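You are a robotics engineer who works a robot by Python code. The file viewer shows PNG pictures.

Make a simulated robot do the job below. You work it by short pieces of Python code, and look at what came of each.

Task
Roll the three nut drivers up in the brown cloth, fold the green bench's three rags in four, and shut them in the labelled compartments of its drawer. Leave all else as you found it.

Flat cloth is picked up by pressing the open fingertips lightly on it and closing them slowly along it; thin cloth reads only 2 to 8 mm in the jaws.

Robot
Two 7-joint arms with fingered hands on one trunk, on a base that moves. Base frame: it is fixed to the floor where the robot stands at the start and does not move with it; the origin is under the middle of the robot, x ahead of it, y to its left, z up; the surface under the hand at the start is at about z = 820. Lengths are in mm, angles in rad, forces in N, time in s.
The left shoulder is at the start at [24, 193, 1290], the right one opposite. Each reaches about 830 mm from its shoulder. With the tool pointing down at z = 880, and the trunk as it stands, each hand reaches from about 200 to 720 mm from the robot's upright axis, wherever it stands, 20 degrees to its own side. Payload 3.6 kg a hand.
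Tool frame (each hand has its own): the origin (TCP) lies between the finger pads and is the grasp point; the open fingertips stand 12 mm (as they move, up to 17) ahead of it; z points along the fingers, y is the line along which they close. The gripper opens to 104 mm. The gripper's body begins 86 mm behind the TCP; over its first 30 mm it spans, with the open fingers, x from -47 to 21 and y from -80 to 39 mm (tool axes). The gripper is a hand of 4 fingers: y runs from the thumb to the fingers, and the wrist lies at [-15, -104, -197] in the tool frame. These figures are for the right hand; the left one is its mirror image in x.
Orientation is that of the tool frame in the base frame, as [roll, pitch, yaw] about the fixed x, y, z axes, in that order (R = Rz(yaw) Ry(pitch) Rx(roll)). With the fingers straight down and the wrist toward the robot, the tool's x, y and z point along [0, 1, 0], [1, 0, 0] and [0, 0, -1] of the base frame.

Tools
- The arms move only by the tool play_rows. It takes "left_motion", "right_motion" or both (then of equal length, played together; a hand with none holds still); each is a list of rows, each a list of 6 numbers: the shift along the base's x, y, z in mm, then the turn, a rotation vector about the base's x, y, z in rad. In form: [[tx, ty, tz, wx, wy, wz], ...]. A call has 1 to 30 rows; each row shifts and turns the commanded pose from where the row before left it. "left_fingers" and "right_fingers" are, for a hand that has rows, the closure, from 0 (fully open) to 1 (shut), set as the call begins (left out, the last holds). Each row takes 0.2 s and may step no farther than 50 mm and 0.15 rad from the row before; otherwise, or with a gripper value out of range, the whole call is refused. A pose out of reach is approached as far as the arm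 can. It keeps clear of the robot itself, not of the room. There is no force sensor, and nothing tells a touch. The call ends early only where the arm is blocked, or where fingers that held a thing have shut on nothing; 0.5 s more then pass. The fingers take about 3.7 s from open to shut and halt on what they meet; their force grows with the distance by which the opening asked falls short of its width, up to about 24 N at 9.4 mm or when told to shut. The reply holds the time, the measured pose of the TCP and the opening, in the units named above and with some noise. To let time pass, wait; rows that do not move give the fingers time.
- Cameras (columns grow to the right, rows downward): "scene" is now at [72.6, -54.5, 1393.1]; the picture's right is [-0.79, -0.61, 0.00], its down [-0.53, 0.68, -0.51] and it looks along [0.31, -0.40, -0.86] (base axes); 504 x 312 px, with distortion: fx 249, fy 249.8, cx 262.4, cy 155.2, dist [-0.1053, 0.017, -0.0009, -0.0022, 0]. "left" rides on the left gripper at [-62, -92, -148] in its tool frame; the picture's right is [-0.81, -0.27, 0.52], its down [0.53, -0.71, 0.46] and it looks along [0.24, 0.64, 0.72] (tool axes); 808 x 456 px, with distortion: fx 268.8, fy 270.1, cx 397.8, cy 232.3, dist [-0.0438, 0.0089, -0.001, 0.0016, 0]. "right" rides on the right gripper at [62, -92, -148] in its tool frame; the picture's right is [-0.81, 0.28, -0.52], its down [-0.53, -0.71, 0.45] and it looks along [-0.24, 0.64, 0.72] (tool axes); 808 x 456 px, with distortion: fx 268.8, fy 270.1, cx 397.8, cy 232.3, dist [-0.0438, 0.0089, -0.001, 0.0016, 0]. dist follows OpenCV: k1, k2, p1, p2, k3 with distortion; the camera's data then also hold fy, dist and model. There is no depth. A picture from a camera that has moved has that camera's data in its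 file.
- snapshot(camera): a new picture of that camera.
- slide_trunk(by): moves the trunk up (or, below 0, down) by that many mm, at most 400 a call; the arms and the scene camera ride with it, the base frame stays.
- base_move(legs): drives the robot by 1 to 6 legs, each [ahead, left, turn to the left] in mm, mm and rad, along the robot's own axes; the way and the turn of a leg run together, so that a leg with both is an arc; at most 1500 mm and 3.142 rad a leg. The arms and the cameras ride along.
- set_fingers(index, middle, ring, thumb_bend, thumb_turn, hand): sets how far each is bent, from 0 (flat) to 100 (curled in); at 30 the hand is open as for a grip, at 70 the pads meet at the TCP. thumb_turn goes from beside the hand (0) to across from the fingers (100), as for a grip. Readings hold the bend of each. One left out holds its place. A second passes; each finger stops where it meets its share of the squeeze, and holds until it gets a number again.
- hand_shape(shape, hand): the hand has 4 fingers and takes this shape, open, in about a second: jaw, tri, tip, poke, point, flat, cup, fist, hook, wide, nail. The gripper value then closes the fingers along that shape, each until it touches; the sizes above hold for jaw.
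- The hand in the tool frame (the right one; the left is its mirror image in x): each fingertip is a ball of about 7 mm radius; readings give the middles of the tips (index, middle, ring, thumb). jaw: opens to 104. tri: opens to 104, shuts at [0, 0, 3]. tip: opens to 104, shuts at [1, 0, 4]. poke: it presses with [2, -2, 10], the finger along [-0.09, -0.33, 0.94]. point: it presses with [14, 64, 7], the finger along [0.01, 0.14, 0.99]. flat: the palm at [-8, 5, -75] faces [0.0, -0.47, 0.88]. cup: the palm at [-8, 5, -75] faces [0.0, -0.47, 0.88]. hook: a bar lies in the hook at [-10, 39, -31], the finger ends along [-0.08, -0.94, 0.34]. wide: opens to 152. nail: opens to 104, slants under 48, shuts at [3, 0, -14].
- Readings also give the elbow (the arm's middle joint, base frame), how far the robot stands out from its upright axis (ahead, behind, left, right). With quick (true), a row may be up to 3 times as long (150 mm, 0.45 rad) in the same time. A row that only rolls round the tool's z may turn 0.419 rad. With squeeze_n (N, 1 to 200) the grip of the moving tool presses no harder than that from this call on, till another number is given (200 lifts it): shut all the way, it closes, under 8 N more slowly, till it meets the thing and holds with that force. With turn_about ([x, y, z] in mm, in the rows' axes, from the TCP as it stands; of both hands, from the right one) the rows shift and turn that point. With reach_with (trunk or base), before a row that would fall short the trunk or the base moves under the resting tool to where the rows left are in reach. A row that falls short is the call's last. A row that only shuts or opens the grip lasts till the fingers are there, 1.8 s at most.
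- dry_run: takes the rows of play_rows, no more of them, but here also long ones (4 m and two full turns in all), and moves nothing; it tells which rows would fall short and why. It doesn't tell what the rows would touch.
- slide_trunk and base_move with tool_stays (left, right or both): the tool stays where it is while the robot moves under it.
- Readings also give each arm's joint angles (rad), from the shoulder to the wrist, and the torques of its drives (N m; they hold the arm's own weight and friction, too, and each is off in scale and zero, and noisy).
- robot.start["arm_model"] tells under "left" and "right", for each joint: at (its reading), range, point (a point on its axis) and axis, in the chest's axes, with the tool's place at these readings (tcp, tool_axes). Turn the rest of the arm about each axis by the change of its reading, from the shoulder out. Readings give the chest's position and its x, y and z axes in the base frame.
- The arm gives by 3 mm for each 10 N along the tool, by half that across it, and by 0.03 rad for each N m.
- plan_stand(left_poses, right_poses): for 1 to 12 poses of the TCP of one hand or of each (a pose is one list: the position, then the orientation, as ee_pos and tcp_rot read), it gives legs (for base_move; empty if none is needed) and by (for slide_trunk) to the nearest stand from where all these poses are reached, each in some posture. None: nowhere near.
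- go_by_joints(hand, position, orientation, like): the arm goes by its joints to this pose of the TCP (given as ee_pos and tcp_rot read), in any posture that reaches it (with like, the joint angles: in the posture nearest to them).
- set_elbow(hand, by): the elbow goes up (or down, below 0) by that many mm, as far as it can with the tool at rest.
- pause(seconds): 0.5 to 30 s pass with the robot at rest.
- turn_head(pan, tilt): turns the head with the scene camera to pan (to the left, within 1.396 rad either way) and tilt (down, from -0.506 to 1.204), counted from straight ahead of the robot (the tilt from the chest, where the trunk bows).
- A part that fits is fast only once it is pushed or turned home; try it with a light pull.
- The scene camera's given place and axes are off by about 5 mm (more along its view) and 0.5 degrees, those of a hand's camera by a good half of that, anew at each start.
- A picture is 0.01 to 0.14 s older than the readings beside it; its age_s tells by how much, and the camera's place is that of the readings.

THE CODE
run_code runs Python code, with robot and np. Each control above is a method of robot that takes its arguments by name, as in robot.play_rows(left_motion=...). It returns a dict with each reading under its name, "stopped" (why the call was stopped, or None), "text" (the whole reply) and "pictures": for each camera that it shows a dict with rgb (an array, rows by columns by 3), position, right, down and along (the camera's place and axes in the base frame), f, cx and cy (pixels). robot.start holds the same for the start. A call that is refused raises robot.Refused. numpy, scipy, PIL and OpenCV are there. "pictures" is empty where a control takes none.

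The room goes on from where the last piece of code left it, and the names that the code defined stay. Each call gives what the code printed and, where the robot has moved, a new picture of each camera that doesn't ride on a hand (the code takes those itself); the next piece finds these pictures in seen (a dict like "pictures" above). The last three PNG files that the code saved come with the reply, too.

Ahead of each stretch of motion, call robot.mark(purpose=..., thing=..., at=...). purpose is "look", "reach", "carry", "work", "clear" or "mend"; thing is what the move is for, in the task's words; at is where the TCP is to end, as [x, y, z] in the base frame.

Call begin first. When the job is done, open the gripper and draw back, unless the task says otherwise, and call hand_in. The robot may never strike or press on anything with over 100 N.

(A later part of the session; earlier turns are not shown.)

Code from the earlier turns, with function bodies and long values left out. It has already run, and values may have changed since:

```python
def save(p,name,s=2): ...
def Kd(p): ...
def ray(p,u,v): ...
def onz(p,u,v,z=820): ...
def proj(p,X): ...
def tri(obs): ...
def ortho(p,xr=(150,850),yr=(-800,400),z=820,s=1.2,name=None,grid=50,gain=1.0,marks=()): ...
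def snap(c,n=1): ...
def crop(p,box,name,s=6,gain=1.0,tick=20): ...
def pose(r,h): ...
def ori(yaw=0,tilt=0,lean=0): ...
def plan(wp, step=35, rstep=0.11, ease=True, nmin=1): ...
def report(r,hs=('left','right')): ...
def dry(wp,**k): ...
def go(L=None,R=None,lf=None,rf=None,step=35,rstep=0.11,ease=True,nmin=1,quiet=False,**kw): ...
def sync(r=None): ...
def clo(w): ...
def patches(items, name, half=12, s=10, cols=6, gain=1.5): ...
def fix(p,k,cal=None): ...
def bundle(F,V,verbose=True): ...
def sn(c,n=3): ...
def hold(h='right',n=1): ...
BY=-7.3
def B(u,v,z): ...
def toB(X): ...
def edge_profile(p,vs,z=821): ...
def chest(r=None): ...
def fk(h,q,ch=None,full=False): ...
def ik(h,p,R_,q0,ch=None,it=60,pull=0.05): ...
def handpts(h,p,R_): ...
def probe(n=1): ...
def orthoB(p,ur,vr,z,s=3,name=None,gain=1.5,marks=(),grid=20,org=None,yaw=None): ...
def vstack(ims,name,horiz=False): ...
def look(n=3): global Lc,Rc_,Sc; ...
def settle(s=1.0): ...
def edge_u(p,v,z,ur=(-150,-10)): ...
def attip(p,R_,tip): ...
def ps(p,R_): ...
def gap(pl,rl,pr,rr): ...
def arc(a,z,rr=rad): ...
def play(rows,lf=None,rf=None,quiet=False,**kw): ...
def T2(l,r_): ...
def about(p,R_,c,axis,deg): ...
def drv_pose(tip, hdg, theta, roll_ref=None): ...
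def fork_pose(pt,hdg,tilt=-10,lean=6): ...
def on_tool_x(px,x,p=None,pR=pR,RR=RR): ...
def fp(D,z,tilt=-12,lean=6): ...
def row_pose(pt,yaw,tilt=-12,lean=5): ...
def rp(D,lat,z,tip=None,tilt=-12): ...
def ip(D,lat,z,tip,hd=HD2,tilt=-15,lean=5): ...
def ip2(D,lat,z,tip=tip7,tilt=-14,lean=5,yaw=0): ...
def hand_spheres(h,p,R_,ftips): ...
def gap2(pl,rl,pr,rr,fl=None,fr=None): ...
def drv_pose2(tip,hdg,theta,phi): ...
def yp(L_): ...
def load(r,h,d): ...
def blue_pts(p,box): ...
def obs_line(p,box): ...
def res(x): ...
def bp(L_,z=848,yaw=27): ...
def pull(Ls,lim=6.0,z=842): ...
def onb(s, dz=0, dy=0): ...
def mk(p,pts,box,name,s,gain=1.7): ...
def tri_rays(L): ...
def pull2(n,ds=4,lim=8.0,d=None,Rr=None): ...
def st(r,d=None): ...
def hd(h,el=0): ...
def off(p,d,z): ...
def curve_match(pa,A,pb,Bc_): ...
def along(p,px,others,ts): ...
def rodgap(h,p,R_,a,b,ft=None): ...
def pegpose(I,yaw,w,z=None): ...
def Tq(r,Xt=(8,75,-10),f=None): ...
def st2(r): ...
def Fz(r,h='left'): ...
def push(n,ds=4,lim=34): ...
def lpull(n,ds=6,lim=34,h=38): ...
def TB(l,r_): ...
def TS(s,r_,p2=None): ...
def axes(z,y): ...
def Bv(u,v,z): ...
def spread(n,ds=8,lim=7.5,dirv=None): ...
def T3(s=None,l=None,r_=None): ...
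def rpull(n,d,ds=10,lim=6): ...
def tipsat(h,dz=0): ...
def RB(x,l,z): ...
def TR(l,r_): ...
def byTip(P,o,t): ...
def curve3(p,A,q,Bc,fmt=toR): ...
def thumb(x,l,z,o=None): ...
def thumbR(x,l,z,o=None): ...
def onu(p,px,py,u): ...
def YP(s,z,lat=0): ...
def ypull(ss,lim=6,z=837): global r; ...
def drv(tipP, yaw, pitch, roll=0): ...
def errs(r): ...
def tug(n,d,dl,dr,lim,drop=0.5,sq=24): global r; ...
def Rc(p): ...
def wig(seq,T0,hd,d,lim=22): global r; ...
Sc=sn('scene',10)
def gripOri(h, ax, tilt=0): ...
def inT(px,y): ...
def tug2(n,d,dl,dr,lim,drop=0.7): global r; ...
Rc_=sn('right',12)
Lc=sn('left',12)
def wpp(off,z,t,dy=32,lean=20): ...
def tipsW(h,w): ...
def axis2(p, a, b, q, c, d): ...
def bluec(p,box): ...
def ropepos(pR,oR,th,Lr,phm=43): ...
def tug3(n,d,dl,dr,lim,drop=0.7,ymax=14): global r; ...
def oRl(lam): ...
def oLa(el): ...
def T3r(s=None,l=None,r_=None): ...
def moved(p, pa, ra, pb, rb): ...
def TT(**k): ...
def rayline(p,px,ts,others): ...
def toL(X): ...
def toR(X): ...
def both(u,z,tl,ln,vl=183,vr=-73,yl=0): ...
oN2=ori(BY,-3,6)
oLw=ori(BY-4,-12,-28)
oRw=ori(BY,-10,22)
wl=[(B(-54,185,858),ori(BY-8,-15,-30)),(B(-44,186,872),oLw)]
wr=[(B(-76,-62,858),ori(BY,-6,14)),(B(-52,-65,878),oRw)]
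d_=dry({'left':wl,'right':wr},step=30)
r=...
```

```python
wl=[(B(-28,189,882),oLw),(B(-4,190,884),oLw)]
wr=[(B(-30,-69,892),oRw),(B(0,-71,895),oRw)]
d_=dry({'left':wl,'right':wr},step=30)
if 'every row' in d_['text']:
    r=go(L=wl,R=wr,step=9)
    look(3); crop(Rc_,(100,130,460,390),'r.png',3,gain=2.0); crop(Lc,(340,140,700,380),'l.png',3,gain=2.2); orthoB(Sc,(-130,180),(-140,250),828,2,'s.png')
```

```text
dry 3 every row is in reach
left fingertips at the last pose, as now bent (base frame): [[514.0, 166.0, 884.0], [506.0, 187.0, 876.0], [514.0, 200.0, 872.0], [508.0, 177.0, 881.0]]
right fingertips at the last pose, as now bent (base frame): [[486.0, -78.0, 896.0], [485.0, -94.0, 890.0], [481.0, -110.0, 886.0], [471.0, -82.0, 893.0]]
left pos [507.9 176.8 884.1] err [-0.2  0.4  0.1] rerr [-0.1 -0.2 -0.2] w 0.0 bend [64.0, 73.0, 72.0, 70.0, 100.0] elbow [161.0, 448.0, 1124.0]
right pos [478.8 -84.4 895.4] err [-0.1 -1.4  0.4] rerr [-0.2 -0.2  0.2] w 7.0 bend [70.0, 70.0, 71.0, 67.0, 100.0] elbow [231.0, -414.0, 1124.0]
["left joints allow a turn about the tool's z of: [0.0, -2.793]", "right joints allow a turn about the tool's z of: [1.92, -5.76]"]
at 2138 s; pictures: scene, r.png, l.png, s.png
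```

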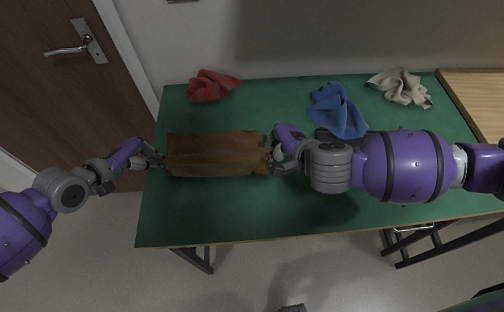

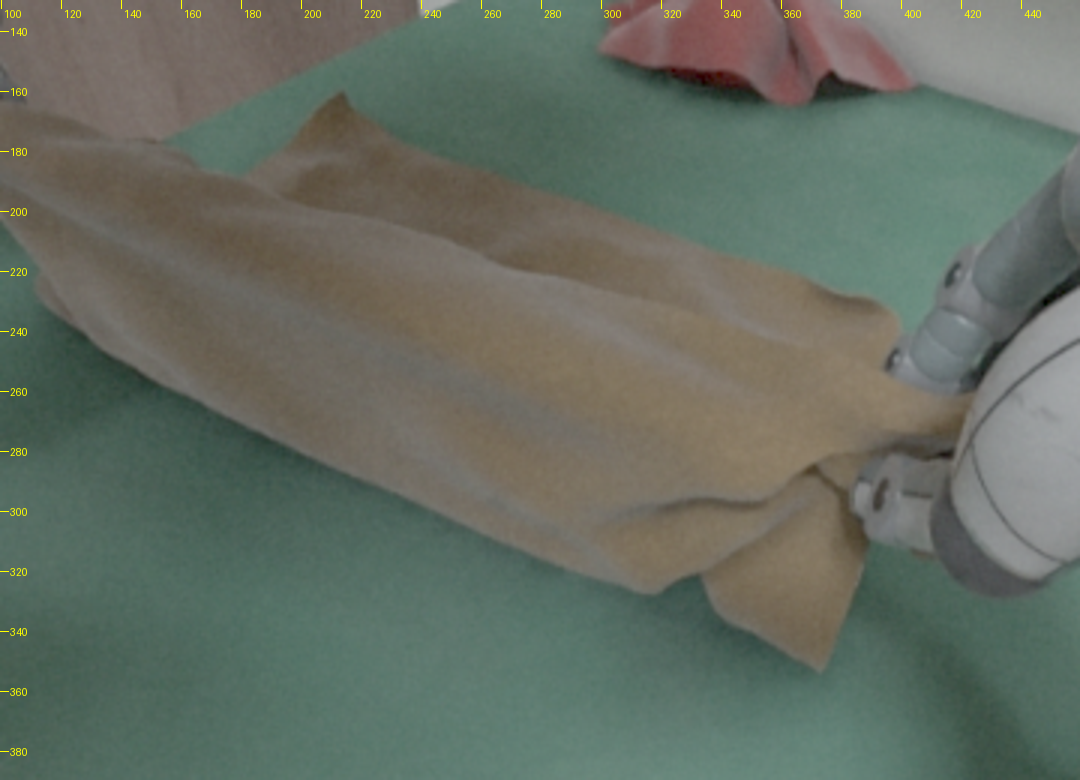

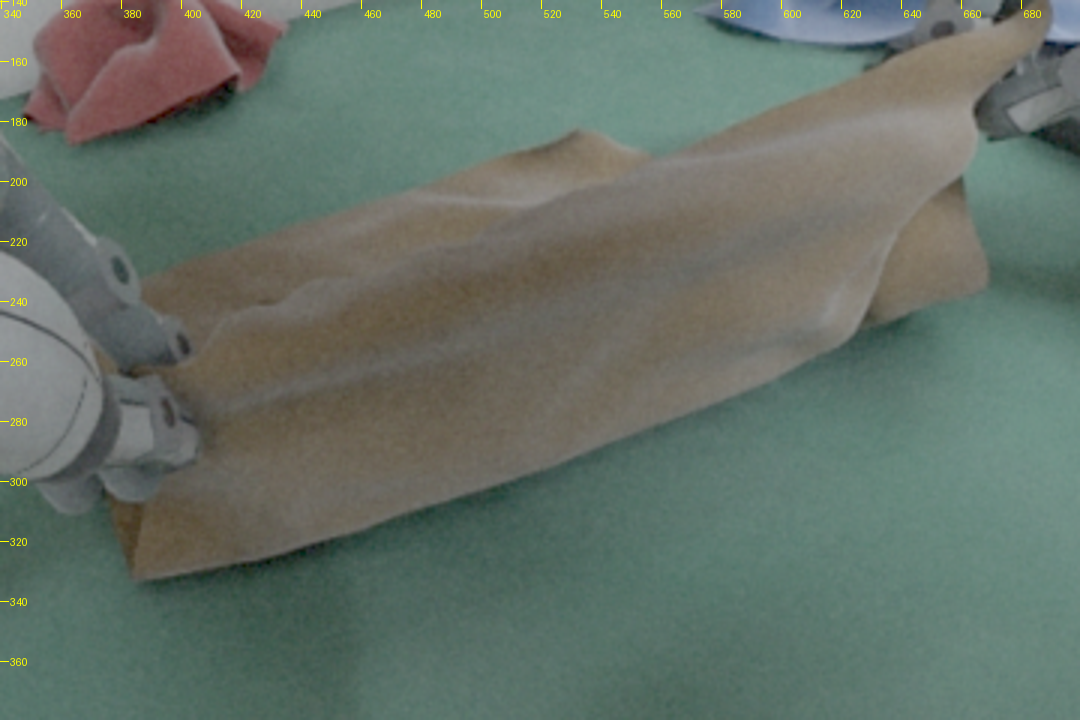

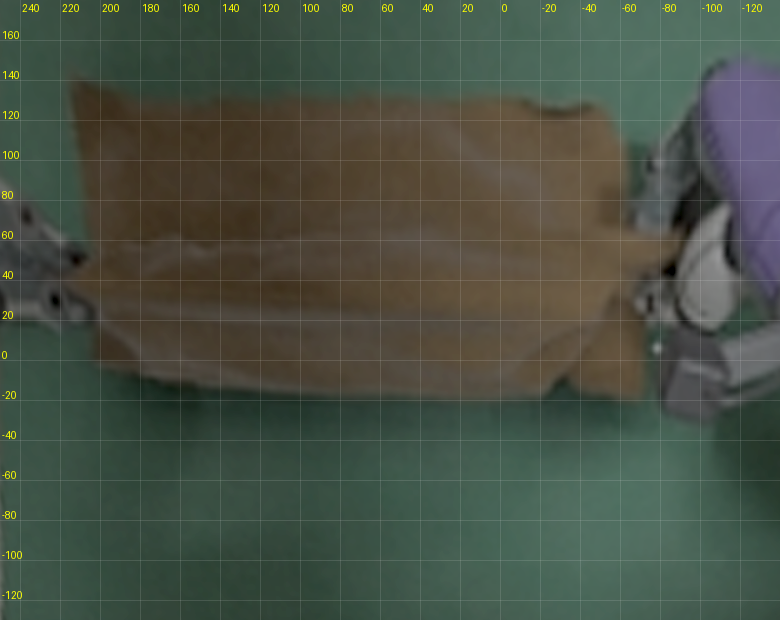

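```python
print('left foot',T3(None,(384,333),(112,229)),toB(onz(Lc,384,333,823)).round())
print('right foot',T3(None,(668,237),(374,353)),toB(onz(Rc_,374,353,823)).round())
print('bulge',T3(None,(622,253),(317,327)))
print('hem', T3(None,(415,247),(158,181)))
crop(Sc,(150,115,285,195),'s.png',8,gain=1.9)
```

```text
left foot (array([  3., 206., 822.]), array([0.1, 0.1]), 64) [  2. 206. 823.]
right foot (array([-26., -72., 839.]), array([0.2, 0.2]), 266) [-18. -72. 823.]
bulge (array([-20., -22., 835.]), array([0.2, 0.2]), 219)
hem (array([ 31., 160., 877.]), array([0.4, 0.4]), 46)
at 2138 s; pictures: s.png
```

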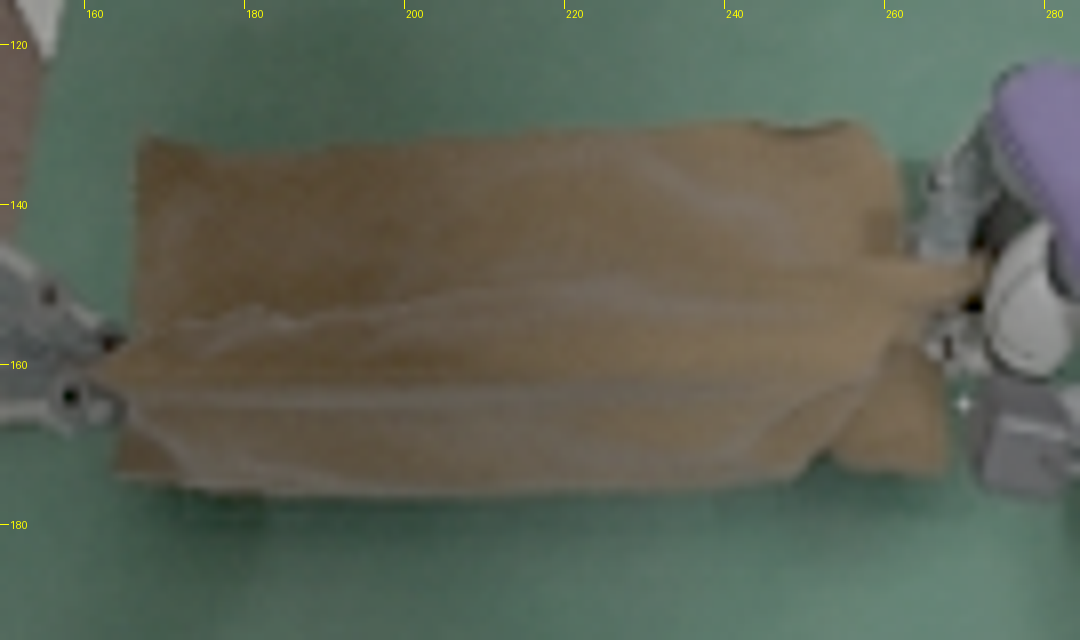

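```python
wl=[(B(16,190,877),oLw),(B(26,189,862),oLw),(B(28,188,852),oLw)]
wr=[(B(24,-71,885),oRw),(B(37,-70,866),oRw),(B(39,-68,851),oRw)]
d_=dry({'left':wl,'right':wr},step=30)
if 'every row' in d_['text']:
    r=go(L=wl,R=wr,step=8)
    look(3); crop(Rc_,(60,130,460,390),'r.png',3,gain=2.0); crop(Lc,(340,130,720,380),'l.png',3,gain=2.2); orthoB(Sc,(-100,180),(-140,250),835,2,'s.png')
```

```text
dry 3 every row is in reach
left fingertips at the last pose, as now bent (base frame): [[545.0, 160.0, 852.0], [538.0, 181.0, 844.0], [546.0, 194.0, 839.0], [540.0, 171.0, 849.0]]
right fingertips at the last pose, as now bent (base frame): [[525.0, -80.0, 852.0], [524.0, -96.0, 846.0], [520.0, -112.0, 842.0], [510.0, -84.0, 849.0]]
left pos [539.1 171.5 852.4] err [-0.5  1.2  0.4] rerr [-0.1 -0.2 -0.1] w 0.0 bend [64.0, 73.0, 72.0, 70.0, 100.0] elbow [190.0, 426.0, 1109.0]
right pos [517.9 -86.4 850.8] err [-0.  -1.4 -0.2] rerr [-0.2 -0.3  0. ] w 7.0 bend [70.0, 70.0, 71.0, 67.0, 100.0] elbow [242.0, -393.0, 1108.0]
["left joints allow a turn about the tool's z of: [0.0, 0.0]", "right joints allow a turn about the tool's z of: [2.443, -5.76]"]
at 2141 s; pictures: scene, r.png, l.png, s.png
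```

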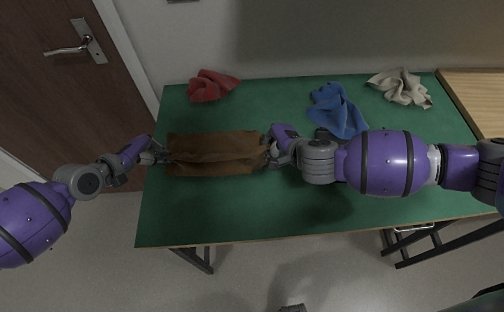

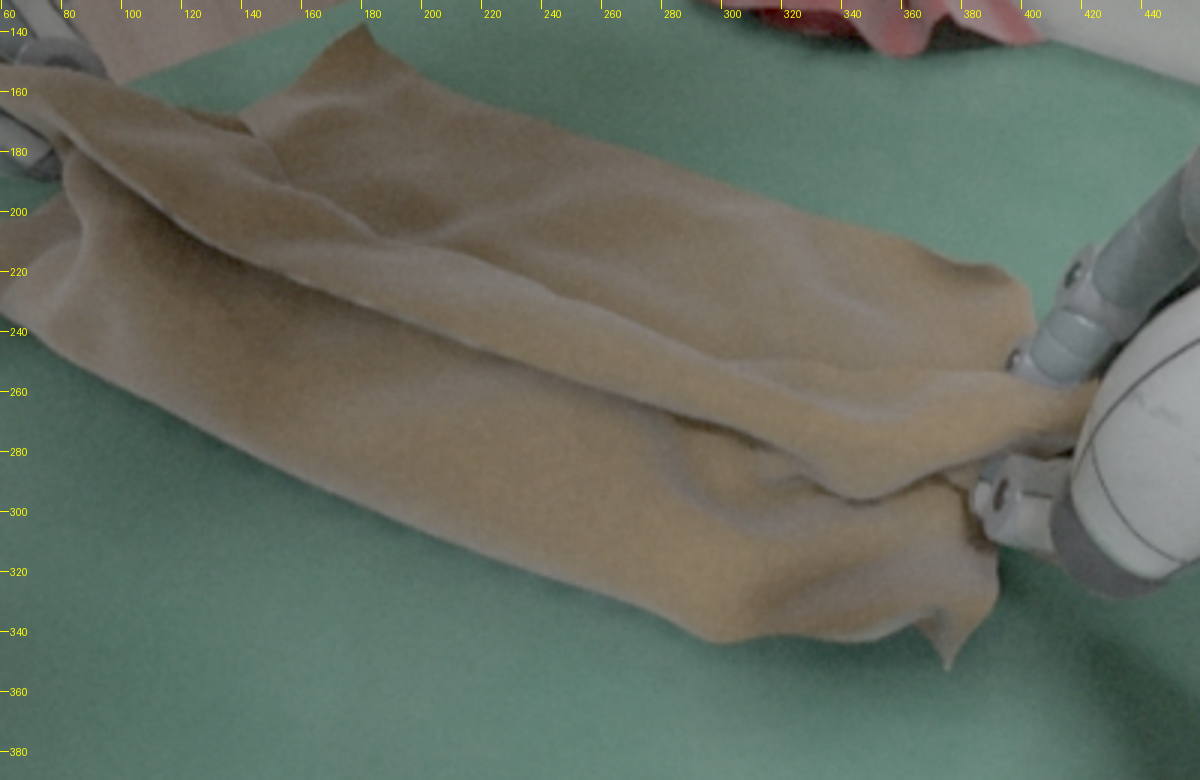

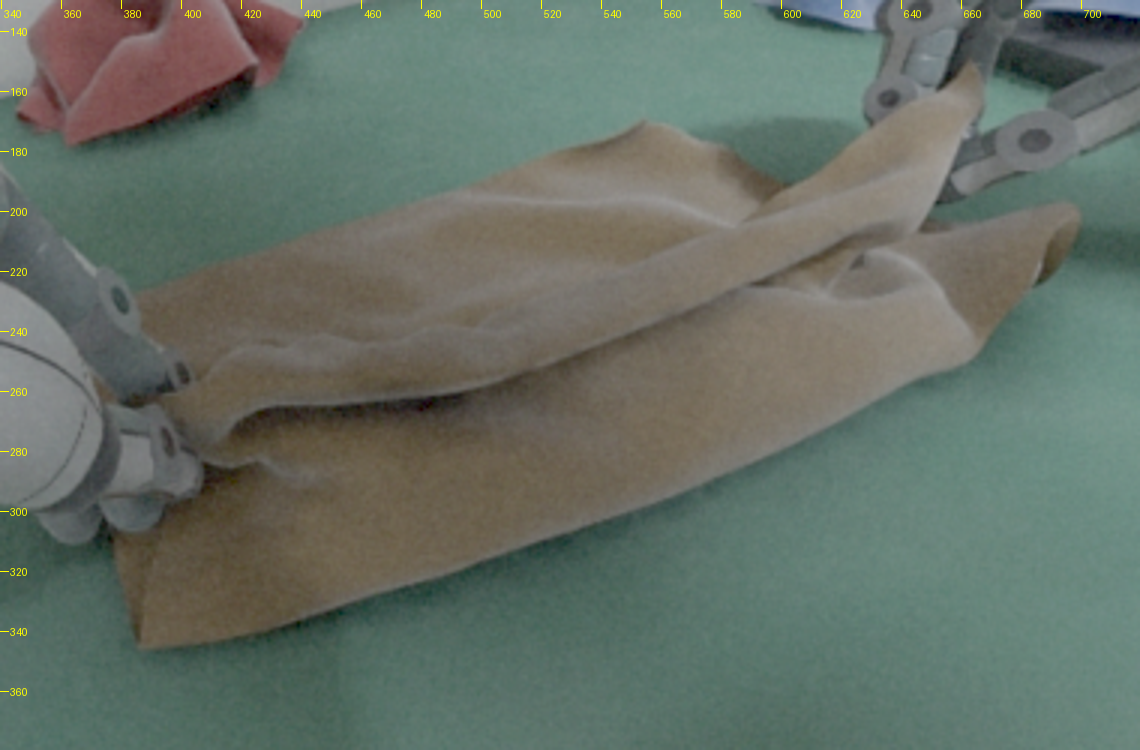

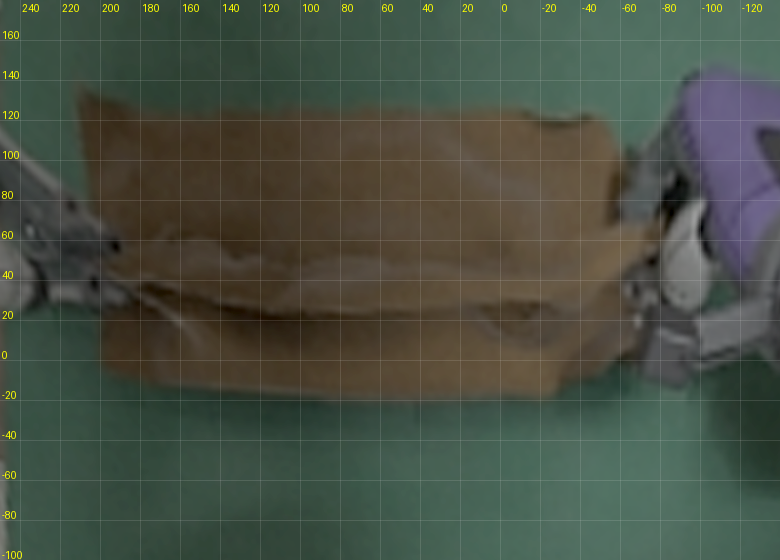

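```python
r=go(L=[(B(33,187,846),oLw)],R=[(B(44,-67,843),oRw)],step=5,quiet=True)
robot.mark(purpose='clear',thing='brown cloth',at=B(44,-95,860).tolist())
r=play(hold(['left','right'],1),lf=clo(30),rf=clo(30),quiet=True)
oLf=ori(BY,-6,-12); oRf=ori(BY,-6,10)
wl=[(B(34,214,856),oLw),(B(60,226,882),ori(BY,-8,-20)),(B(105,222,885),oLf)]
wr=[(B(44,-96,852),oRw),(B(65,-104,880),ori(BY,-8,16)),(B(105,-85,885),oRf)]
d_=dry({'left':wl,'right':wr},step=30)
if 'every row' in d_['text']:
    r=go(L=wl[:1],R=wr[:1],step=12,quiet=True)
    robot.mark(purpose='reach',thing='brown cloth far corners',at=B(120,-45,833).tolist())
    r=go(L=wl[1:],R=wr[1:],step=22,lf=clo(44),rf=clo(44))
    look(4); crop(Rc_,(140,150,470,430),'r.png',3,gain=2.0); crop(Lc,(340,150,700,430),'l.png',3,gain=2.2); orthoB(Sc,(-100,180),(-140,250),828,2,'s.png')
```

```text
dry 5 every row is in reach
left fingertips at the last pose, as now bent (base frame): [[641.0, 186.0, 885.0], [643.0, 202.0, 881.0], [645.0, 219.0, 882.0], [597.0, 198.0, 880.0]]
right fingertips at the last pose, as now bent (base frame): [[604.0, -107.0, 885.0], [602.0, -124.0, 882.0], [600.0, -141.0, 883.0], [559.0, -108.0, 880.0]]
left pos [620.  195.7 885.1] err [-0.3  1.4  0.1] rerr [ 0.2 -0.  -0.3] w 42.6 bend [53.0, 53.0, 53.0, 54.0, 100.0] elbow [250.0, 394.0, 1115.0]
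right pos [ 581.5 -111.5  885.5] err [ 0.3 -1.2  0.5] rerr [ 0. -0.  0.] w 41.7 bend [53.0, 53.0, 53.0, 54.0, 100.0] elbow [297.0, -374.0, 1149.0]
["left joints allow a turn about the tool's z of: [0.175, -2.269]", "right joints allow a turn about the tool's z of: [2.618, -2.618]"]
at 2145 s; pictures: scene, r.png, l.png, s.png
```

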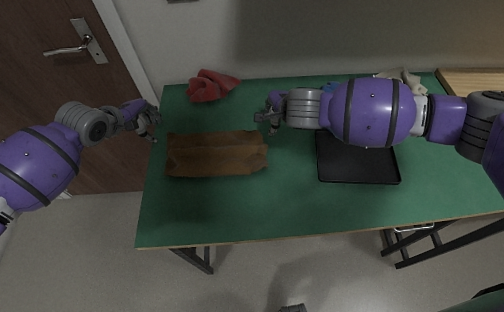

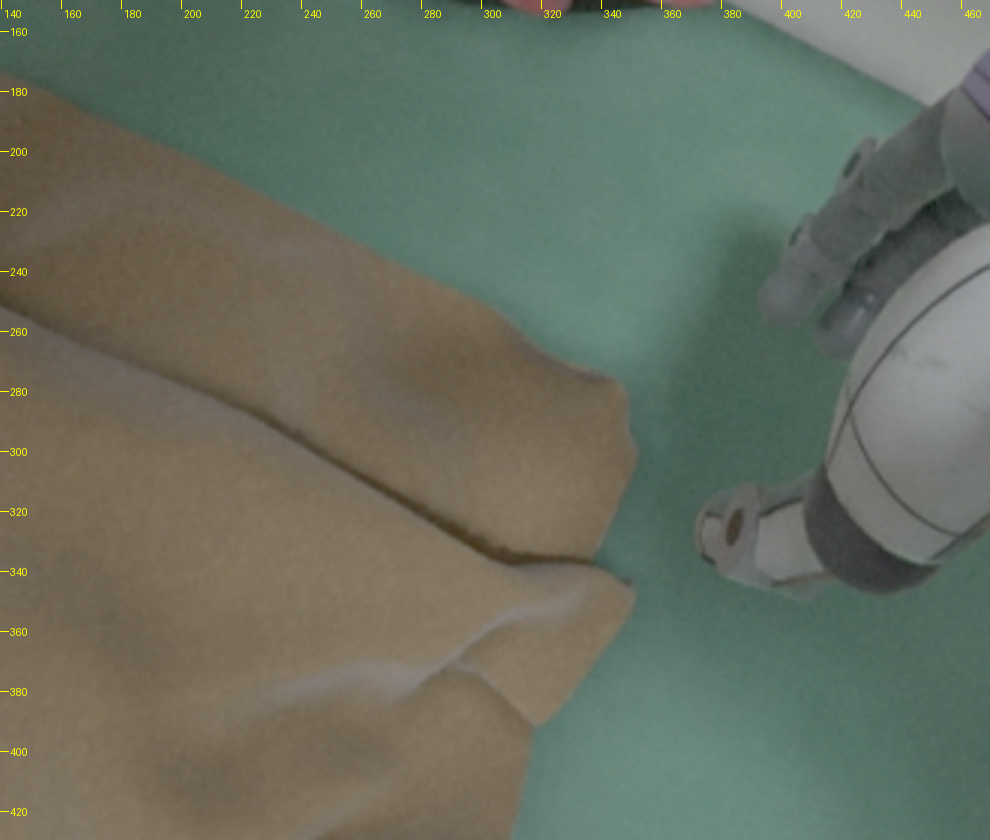

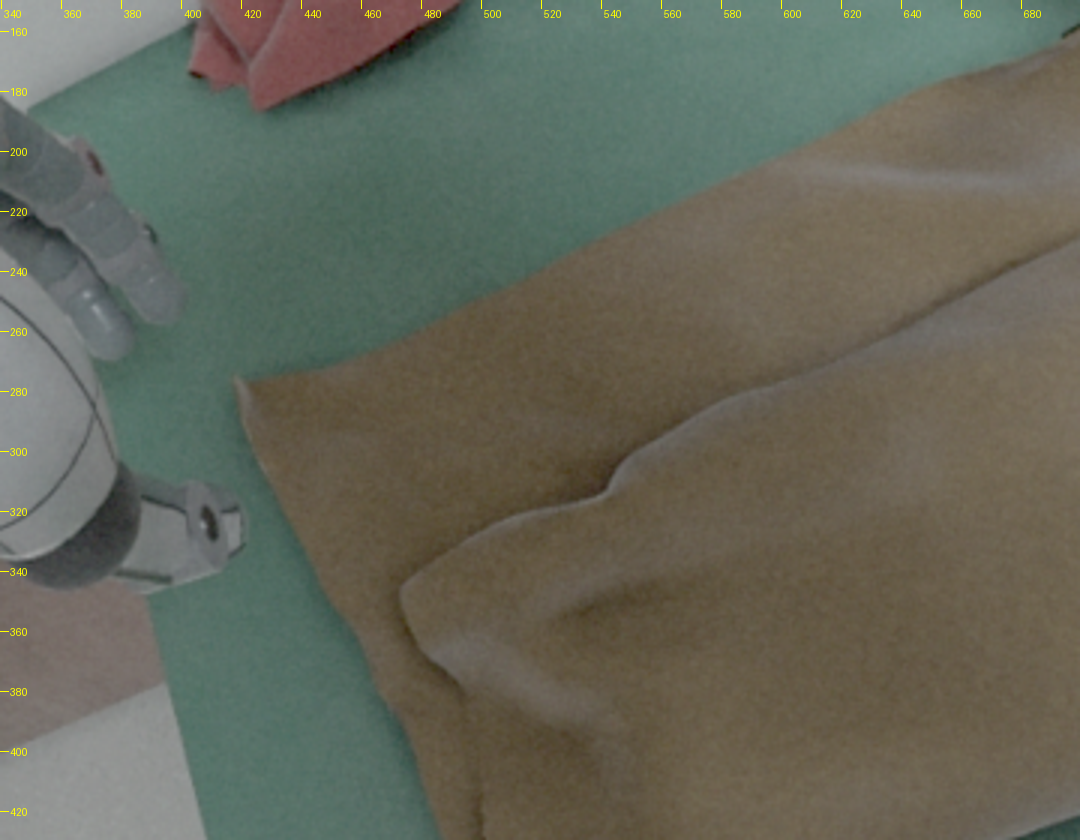

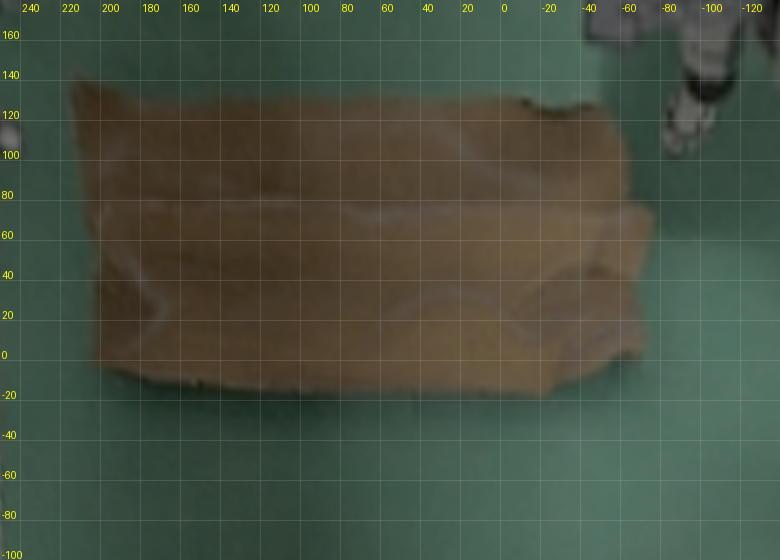

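```python
crop(Sc,(155,118,280,190),'s.png',8,gain=1.9); crop(Lc,(640,120,808,260),'l.png',5,gain=2.2); crop(Rc_,(0,90,200,290),'r.png',4,gain=2.2)
print('left tip',T3((167,131),(418,275),None))
for z in (823,830,838): print(z,toB(onz(Lc,418,275,z)).round(),toB(onz(Lc,450,271,z)).round(),toB(onz(Lc,428,305,z)).round(),'|',toB(onz(Rc_,347,278,z)).round(),toB(onz(Rc_,352,302,z)).round(),toB(onz(Rc_,318,266,z)).round())
```

```text
left tip (array([135., 210., 839.]), array([0.7, 0.7]), 56)
823 [147. 211. 823.] [136. 182. 823.] [114. 213. 823.] | [131. -53. 823.] [111. -66. 823.] [129. -26. 823.]
830 [142. 211. 830.] [132. 183. 830.] [110. 212. 830.] | [126. -53. 830.] [107. -66. 830.] [125. -26. 830.]
838 [136. 210. 838.] [126. 183. 838.] [105. 211. 838.] | [121. -53. 838.] [103. -65. 838.] [120. -27. 838.]
at 2145 s; pictures: s.png, l.png, r.png
```

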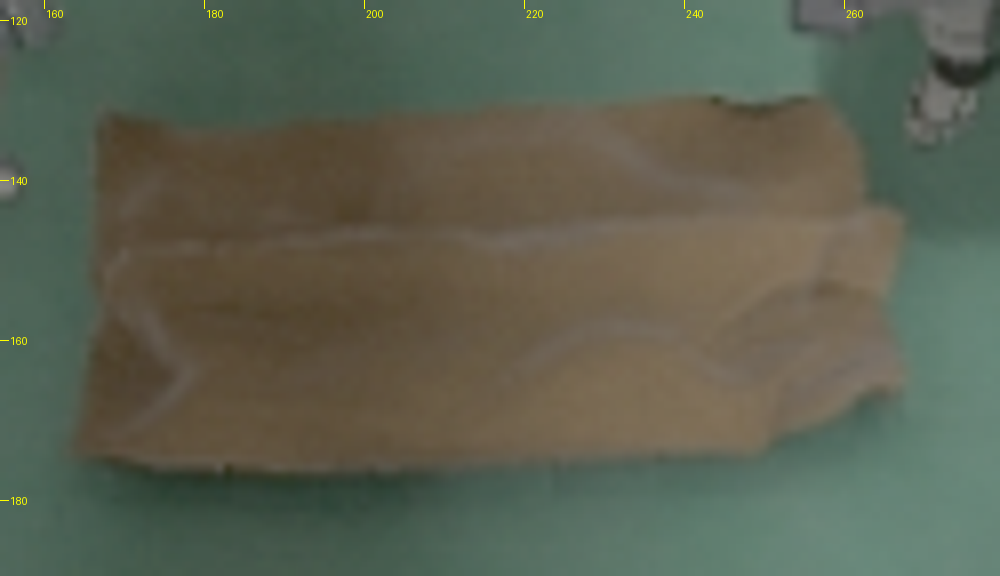

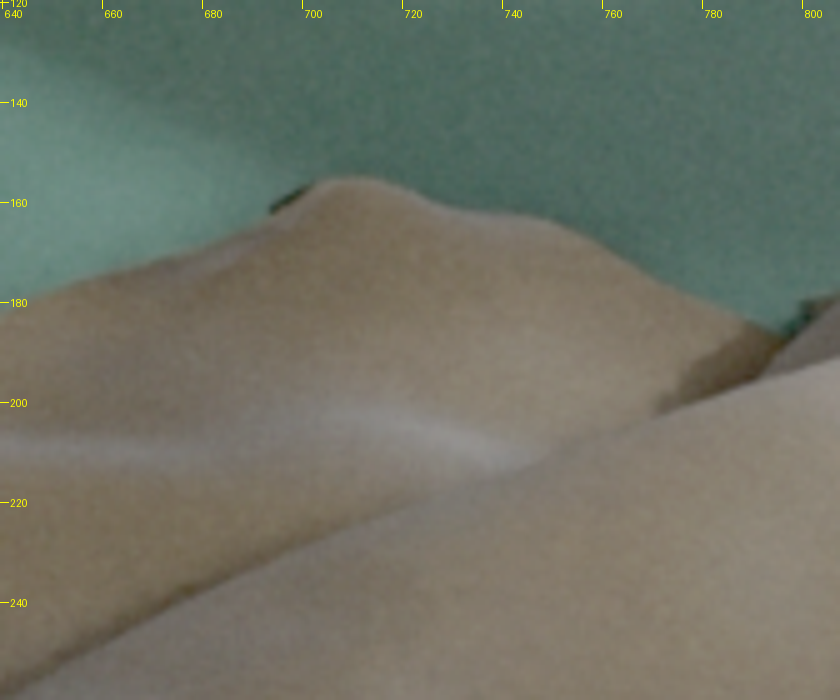

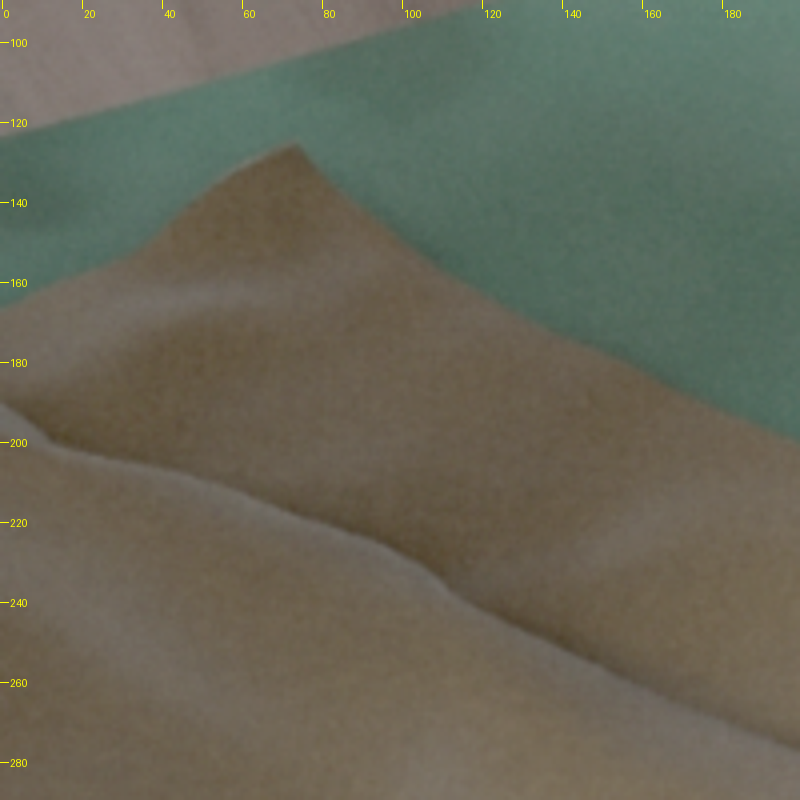

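```python
oLc=ori(BY,-3,-4); oRc=ori(BY,-3,4)
wl=[(B(127,202,858),oLc),(B(129,200,833.5),oLc)]
wr=[(B(120,-52,858),oRc),(B(121,-45,833.5),oRc)]
d_=dry({'left':wl,'right':wr},step=30)
if 'every row' in d_['text']:
    r=go(L=wl,R=wr,step=16,lf=clo(38),rf=clo(40))
    look(3); crop(Rc_,(310,200,470,360),'r.png',5,gain=2.0); crop(Lc,(330,200,490,360),'l.png',5,gain=2.2)
```

```text
dry 3 every row is in reach
left fingertips at the last pose, as now bent (base frame): [[669.0, 161.0, 831.0], [671.0, 178.0, 830.0], [673.0, 194.0, 833.0], [611.0, 174.0, 829.0]]
right fingertips at the last pose, as now bent (base frame): [[632.0, -71.0, 832.0], [630.0, -88.0, 831.0], [627.0, -105.0, 833.0], [572.0, -70.0, 829.0]]
left pos [640.3 170.6 834.5] err [-1.   1.2  1. ] rerr [ 0.3 -0.2 -0.3] w 37.8 bend [56.0, 55.0, 55.0, 56.0, 100.0] elbow [281.0, 341.0, 1097.0]
right pos [602.2 -73.6 835.3] err [-0.  -1.   1.8] rerr [-0.1 -0.3  0.2] w 39.2 bend [54.0, 55.0, 55.0, 55.0, 100.0] elbow [326.0, -306.0, 1129.0]
["left joints allow a turn about the tool's z of: [0.349, -1.571]", "right joints allow a turn about the tool's z of: [1.396, -1.047]"]
at 2147 s; pictures: scene, r.png, l.png
```

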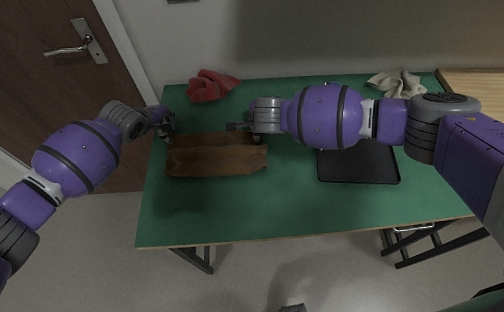

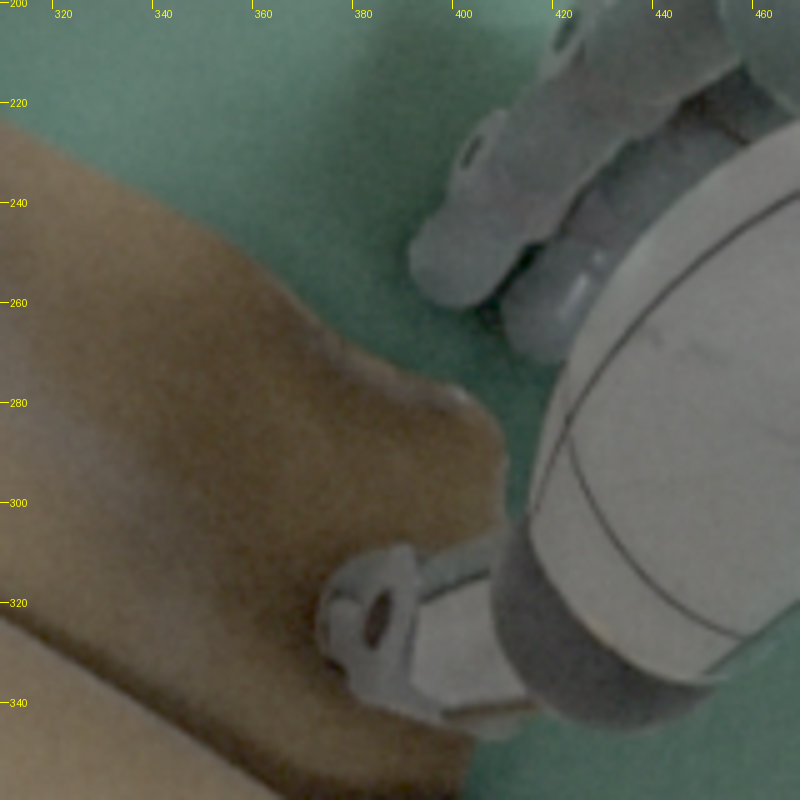

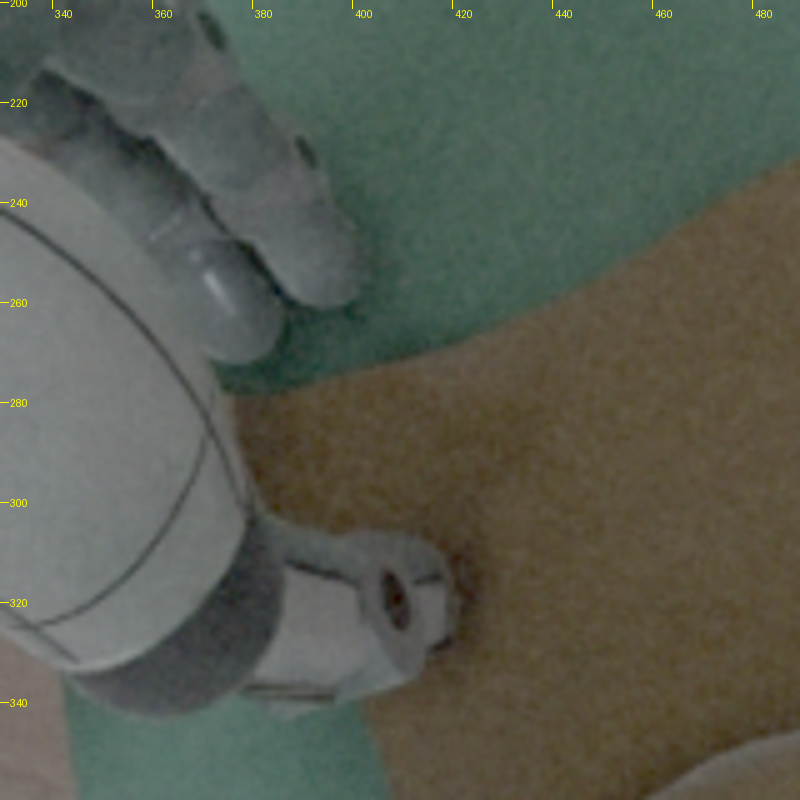

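```python
oLc2=ori(BY,2,-4); oRc2=ori(BY,2,4)
wl=[(B(121,200,833),oLc2)]; wr=[(B(112,-45,833),oRc2)]
r=go(L=wl,R=wr,nmin=4,lf=clo(16),rf=clo(16),squeeze_n=7)
look(3); crop(Rc_,(310,200,470,360),'r.png',5,gain=2.0); crop(Lc,(330,200,490,360),'l.png',5,gain=2.2)
```

```text
left pos [633.1 171.9 832.7] err [-0.2  1.5 -0.3] rerr [ 0.2 -0.4 -0.2] w 17.9 bend [66.0, 64.0, 67.0, 63.0, 100.0] elbow [288.0, 338.0, 1102.0]
right pos [593.2 -72.  833.5] err [-0.1 -0.5  0.5] rerr [ 0.1 -0.3  0.3] w 18.5 bend [70.0, 64.0, 68.0, 63.0, 100.0] elbow [329.0, -306.0, 1132.0]
["left joints allow a turn about the tool's z of: [1.047, -1.571]", "right joints allow a turn about the tool's z of: [1.396, -0.698]"]
at 2149 s; pictures: scene, r.png, l.png
```

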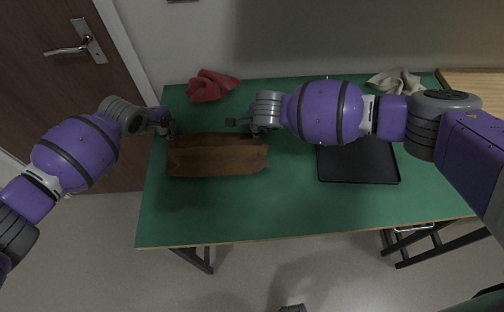

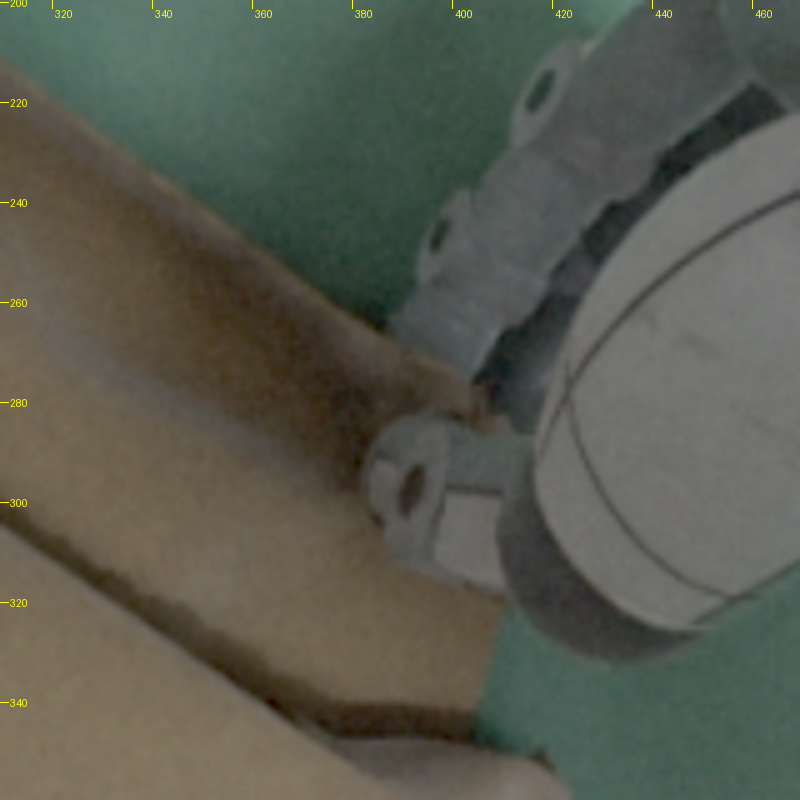

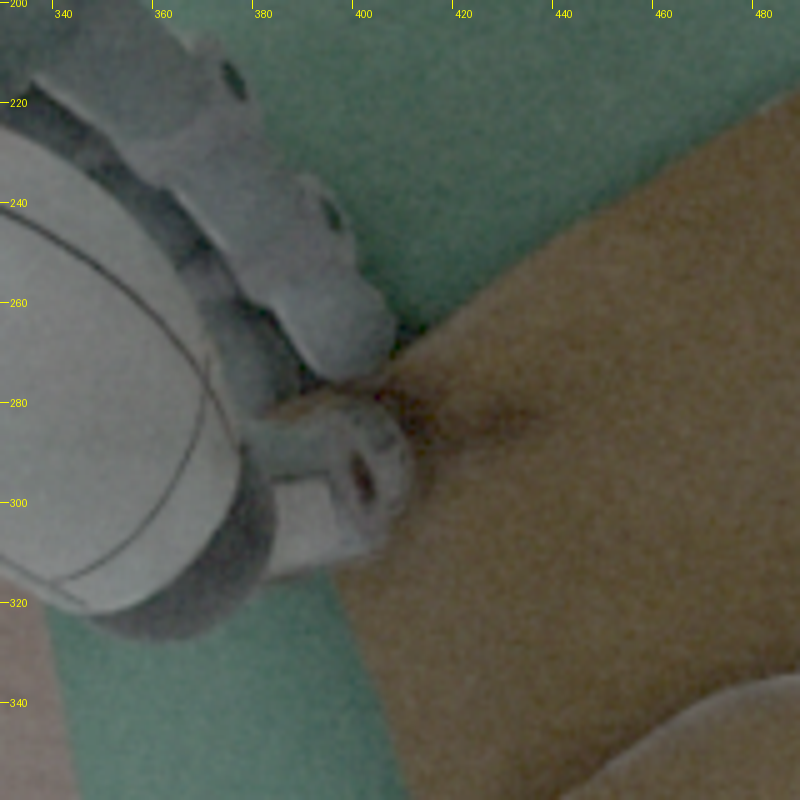

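```python
for p in [(408,270),(440,248),(490,218),(396,315),(410,358)]: print(p,toB(onz(Lc,*p,825)).round(),toB(onz(Lc,*p,832)).round())
print([toB(t).round() for t in tipsat('left')])
crop(Rc_,(20,80,160,200),'r.png',6,gain=2.2); crop(Lc,(360,240,440,320),'l.png',10,gain=2.6)
```

```text
(408, 270) [129. 190. 825.] [124. 188. 832.]
(440, 248) [131. 162. 825.] [127. 161. 832.]
(490, 218) [132. 122. 825.] [128. 123. 832.]
(396, 315) [102. 209. 825.] [ 99. 206. 832.]
(410, 358) [ 73. 209. 825.] [ 71. 206. 832.]
[array([134., 194., 829.]), array([137., 211., 829.]), array([133., 227., 831.]), array([110., 199., 832.])]
at 2149 s; pictures: r.png, l.png
```

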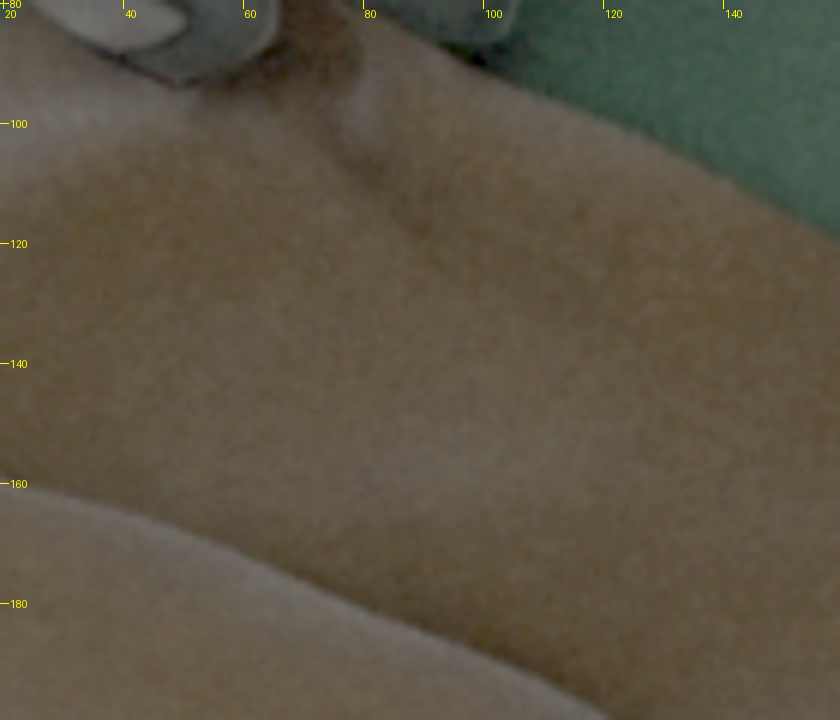

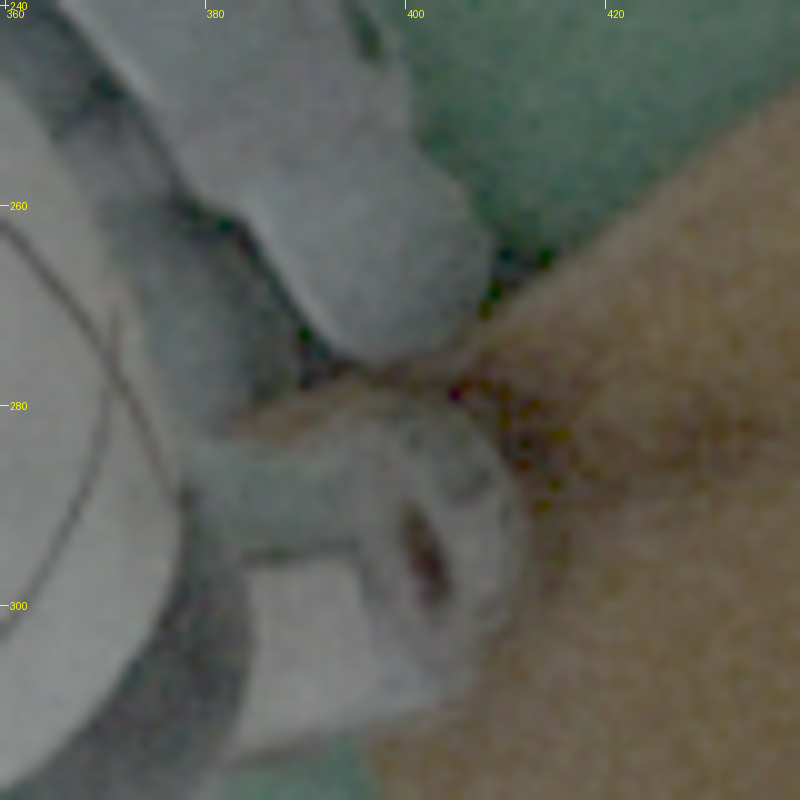

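```python
r=go(L=[(B(120,200,832),oLc2)],R=[(B(112,-45,833),oRc2)],nmin=2,lf=1.0,rf=1.0,squeeze_n=18,quiet=True)
r=play(hold(['left','right'],1),lf=1.0,rf=1.0,squeeze_n=18,quiet=True)
r=play(hold(['left','right'],2),lf=1.0,rf=1.0,squeeze_n=18)
print(r['left_fingertips'],r['right_fingertips'])
robot.mark(purpose='work',thing='brown cloth',at=B(25,-48,930).tolist())
oLu=ori(BY,0,-14); oRu=ori(BY,0,14)
r=go(L=[(B(112,201,858),oLu)],R=[(B(105,-47,858),oRu)],step=9)
look(3); crop(Rc_,(100,130,470,420),'r.png',3,gain=2.0); crop(Lc,(330,130,700,420),'l.png',3,gain=2.2)
```

```text
left pos [632.5 171.9 833.2] err [0.2 1.4 1.2] rerr [ 0.  -0.4 -0.1] w 3.9 bend [70.0, 70.0, 71.0, 71.0, 100.0] elbow [287.0, 339.0, 1102.0]
right pos [593.2 -72.4 834.2] err [-0.1 -0.9  1.2] rerr [ 0.2 -0.2  0.3] w 2.5 bend [70.0, 70.0, 71.0, 69.0, 100.0] elbow [329.0, -306.0, 1133.0]
["left joints allow a turn about the tool's z of: [1.047, -1.571]", "right joints allow a turn about the tool's z of: [1.396, -0.698]"]
[[-6.6, 9.0, 4.1], [10.7, 7.3, 2.9], [27.1, 4.1, -0.5], [-0.6, 0.1, -0.8]] [[3.7, 6.2, 4.7], [-10.7, 7.6, 3.0], [-27.9, 1.6, 0.5], [0.1, -6.2, 0.8]]
left pos [624.3 174.  858.3] err [-0.2  1.5  0.3] rerr [ 0.2 -0.2 -0.3] w 2.5 bend [70.0, 70.0, 71.0, 71.0, 100.0] elbow [270.0, 366.0, 1107.0]
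right pos [585.9 -73.6 858.4] err [-0.2 -1.   0.4] rerr [-0.  -0.2  0.1] w 0.8 bend [69.0, 71.0, 72.0, 69.0, 100.0] elbow [309.0, -343.0, 1133.0]
["left joints allow a turn about the tool's z of: [1.047, -1.92]", "right joints allow a turn about the tool's z of: [1.92, -1.92]"]
at 2153 s; pictures: scene, r.png, l.png
```

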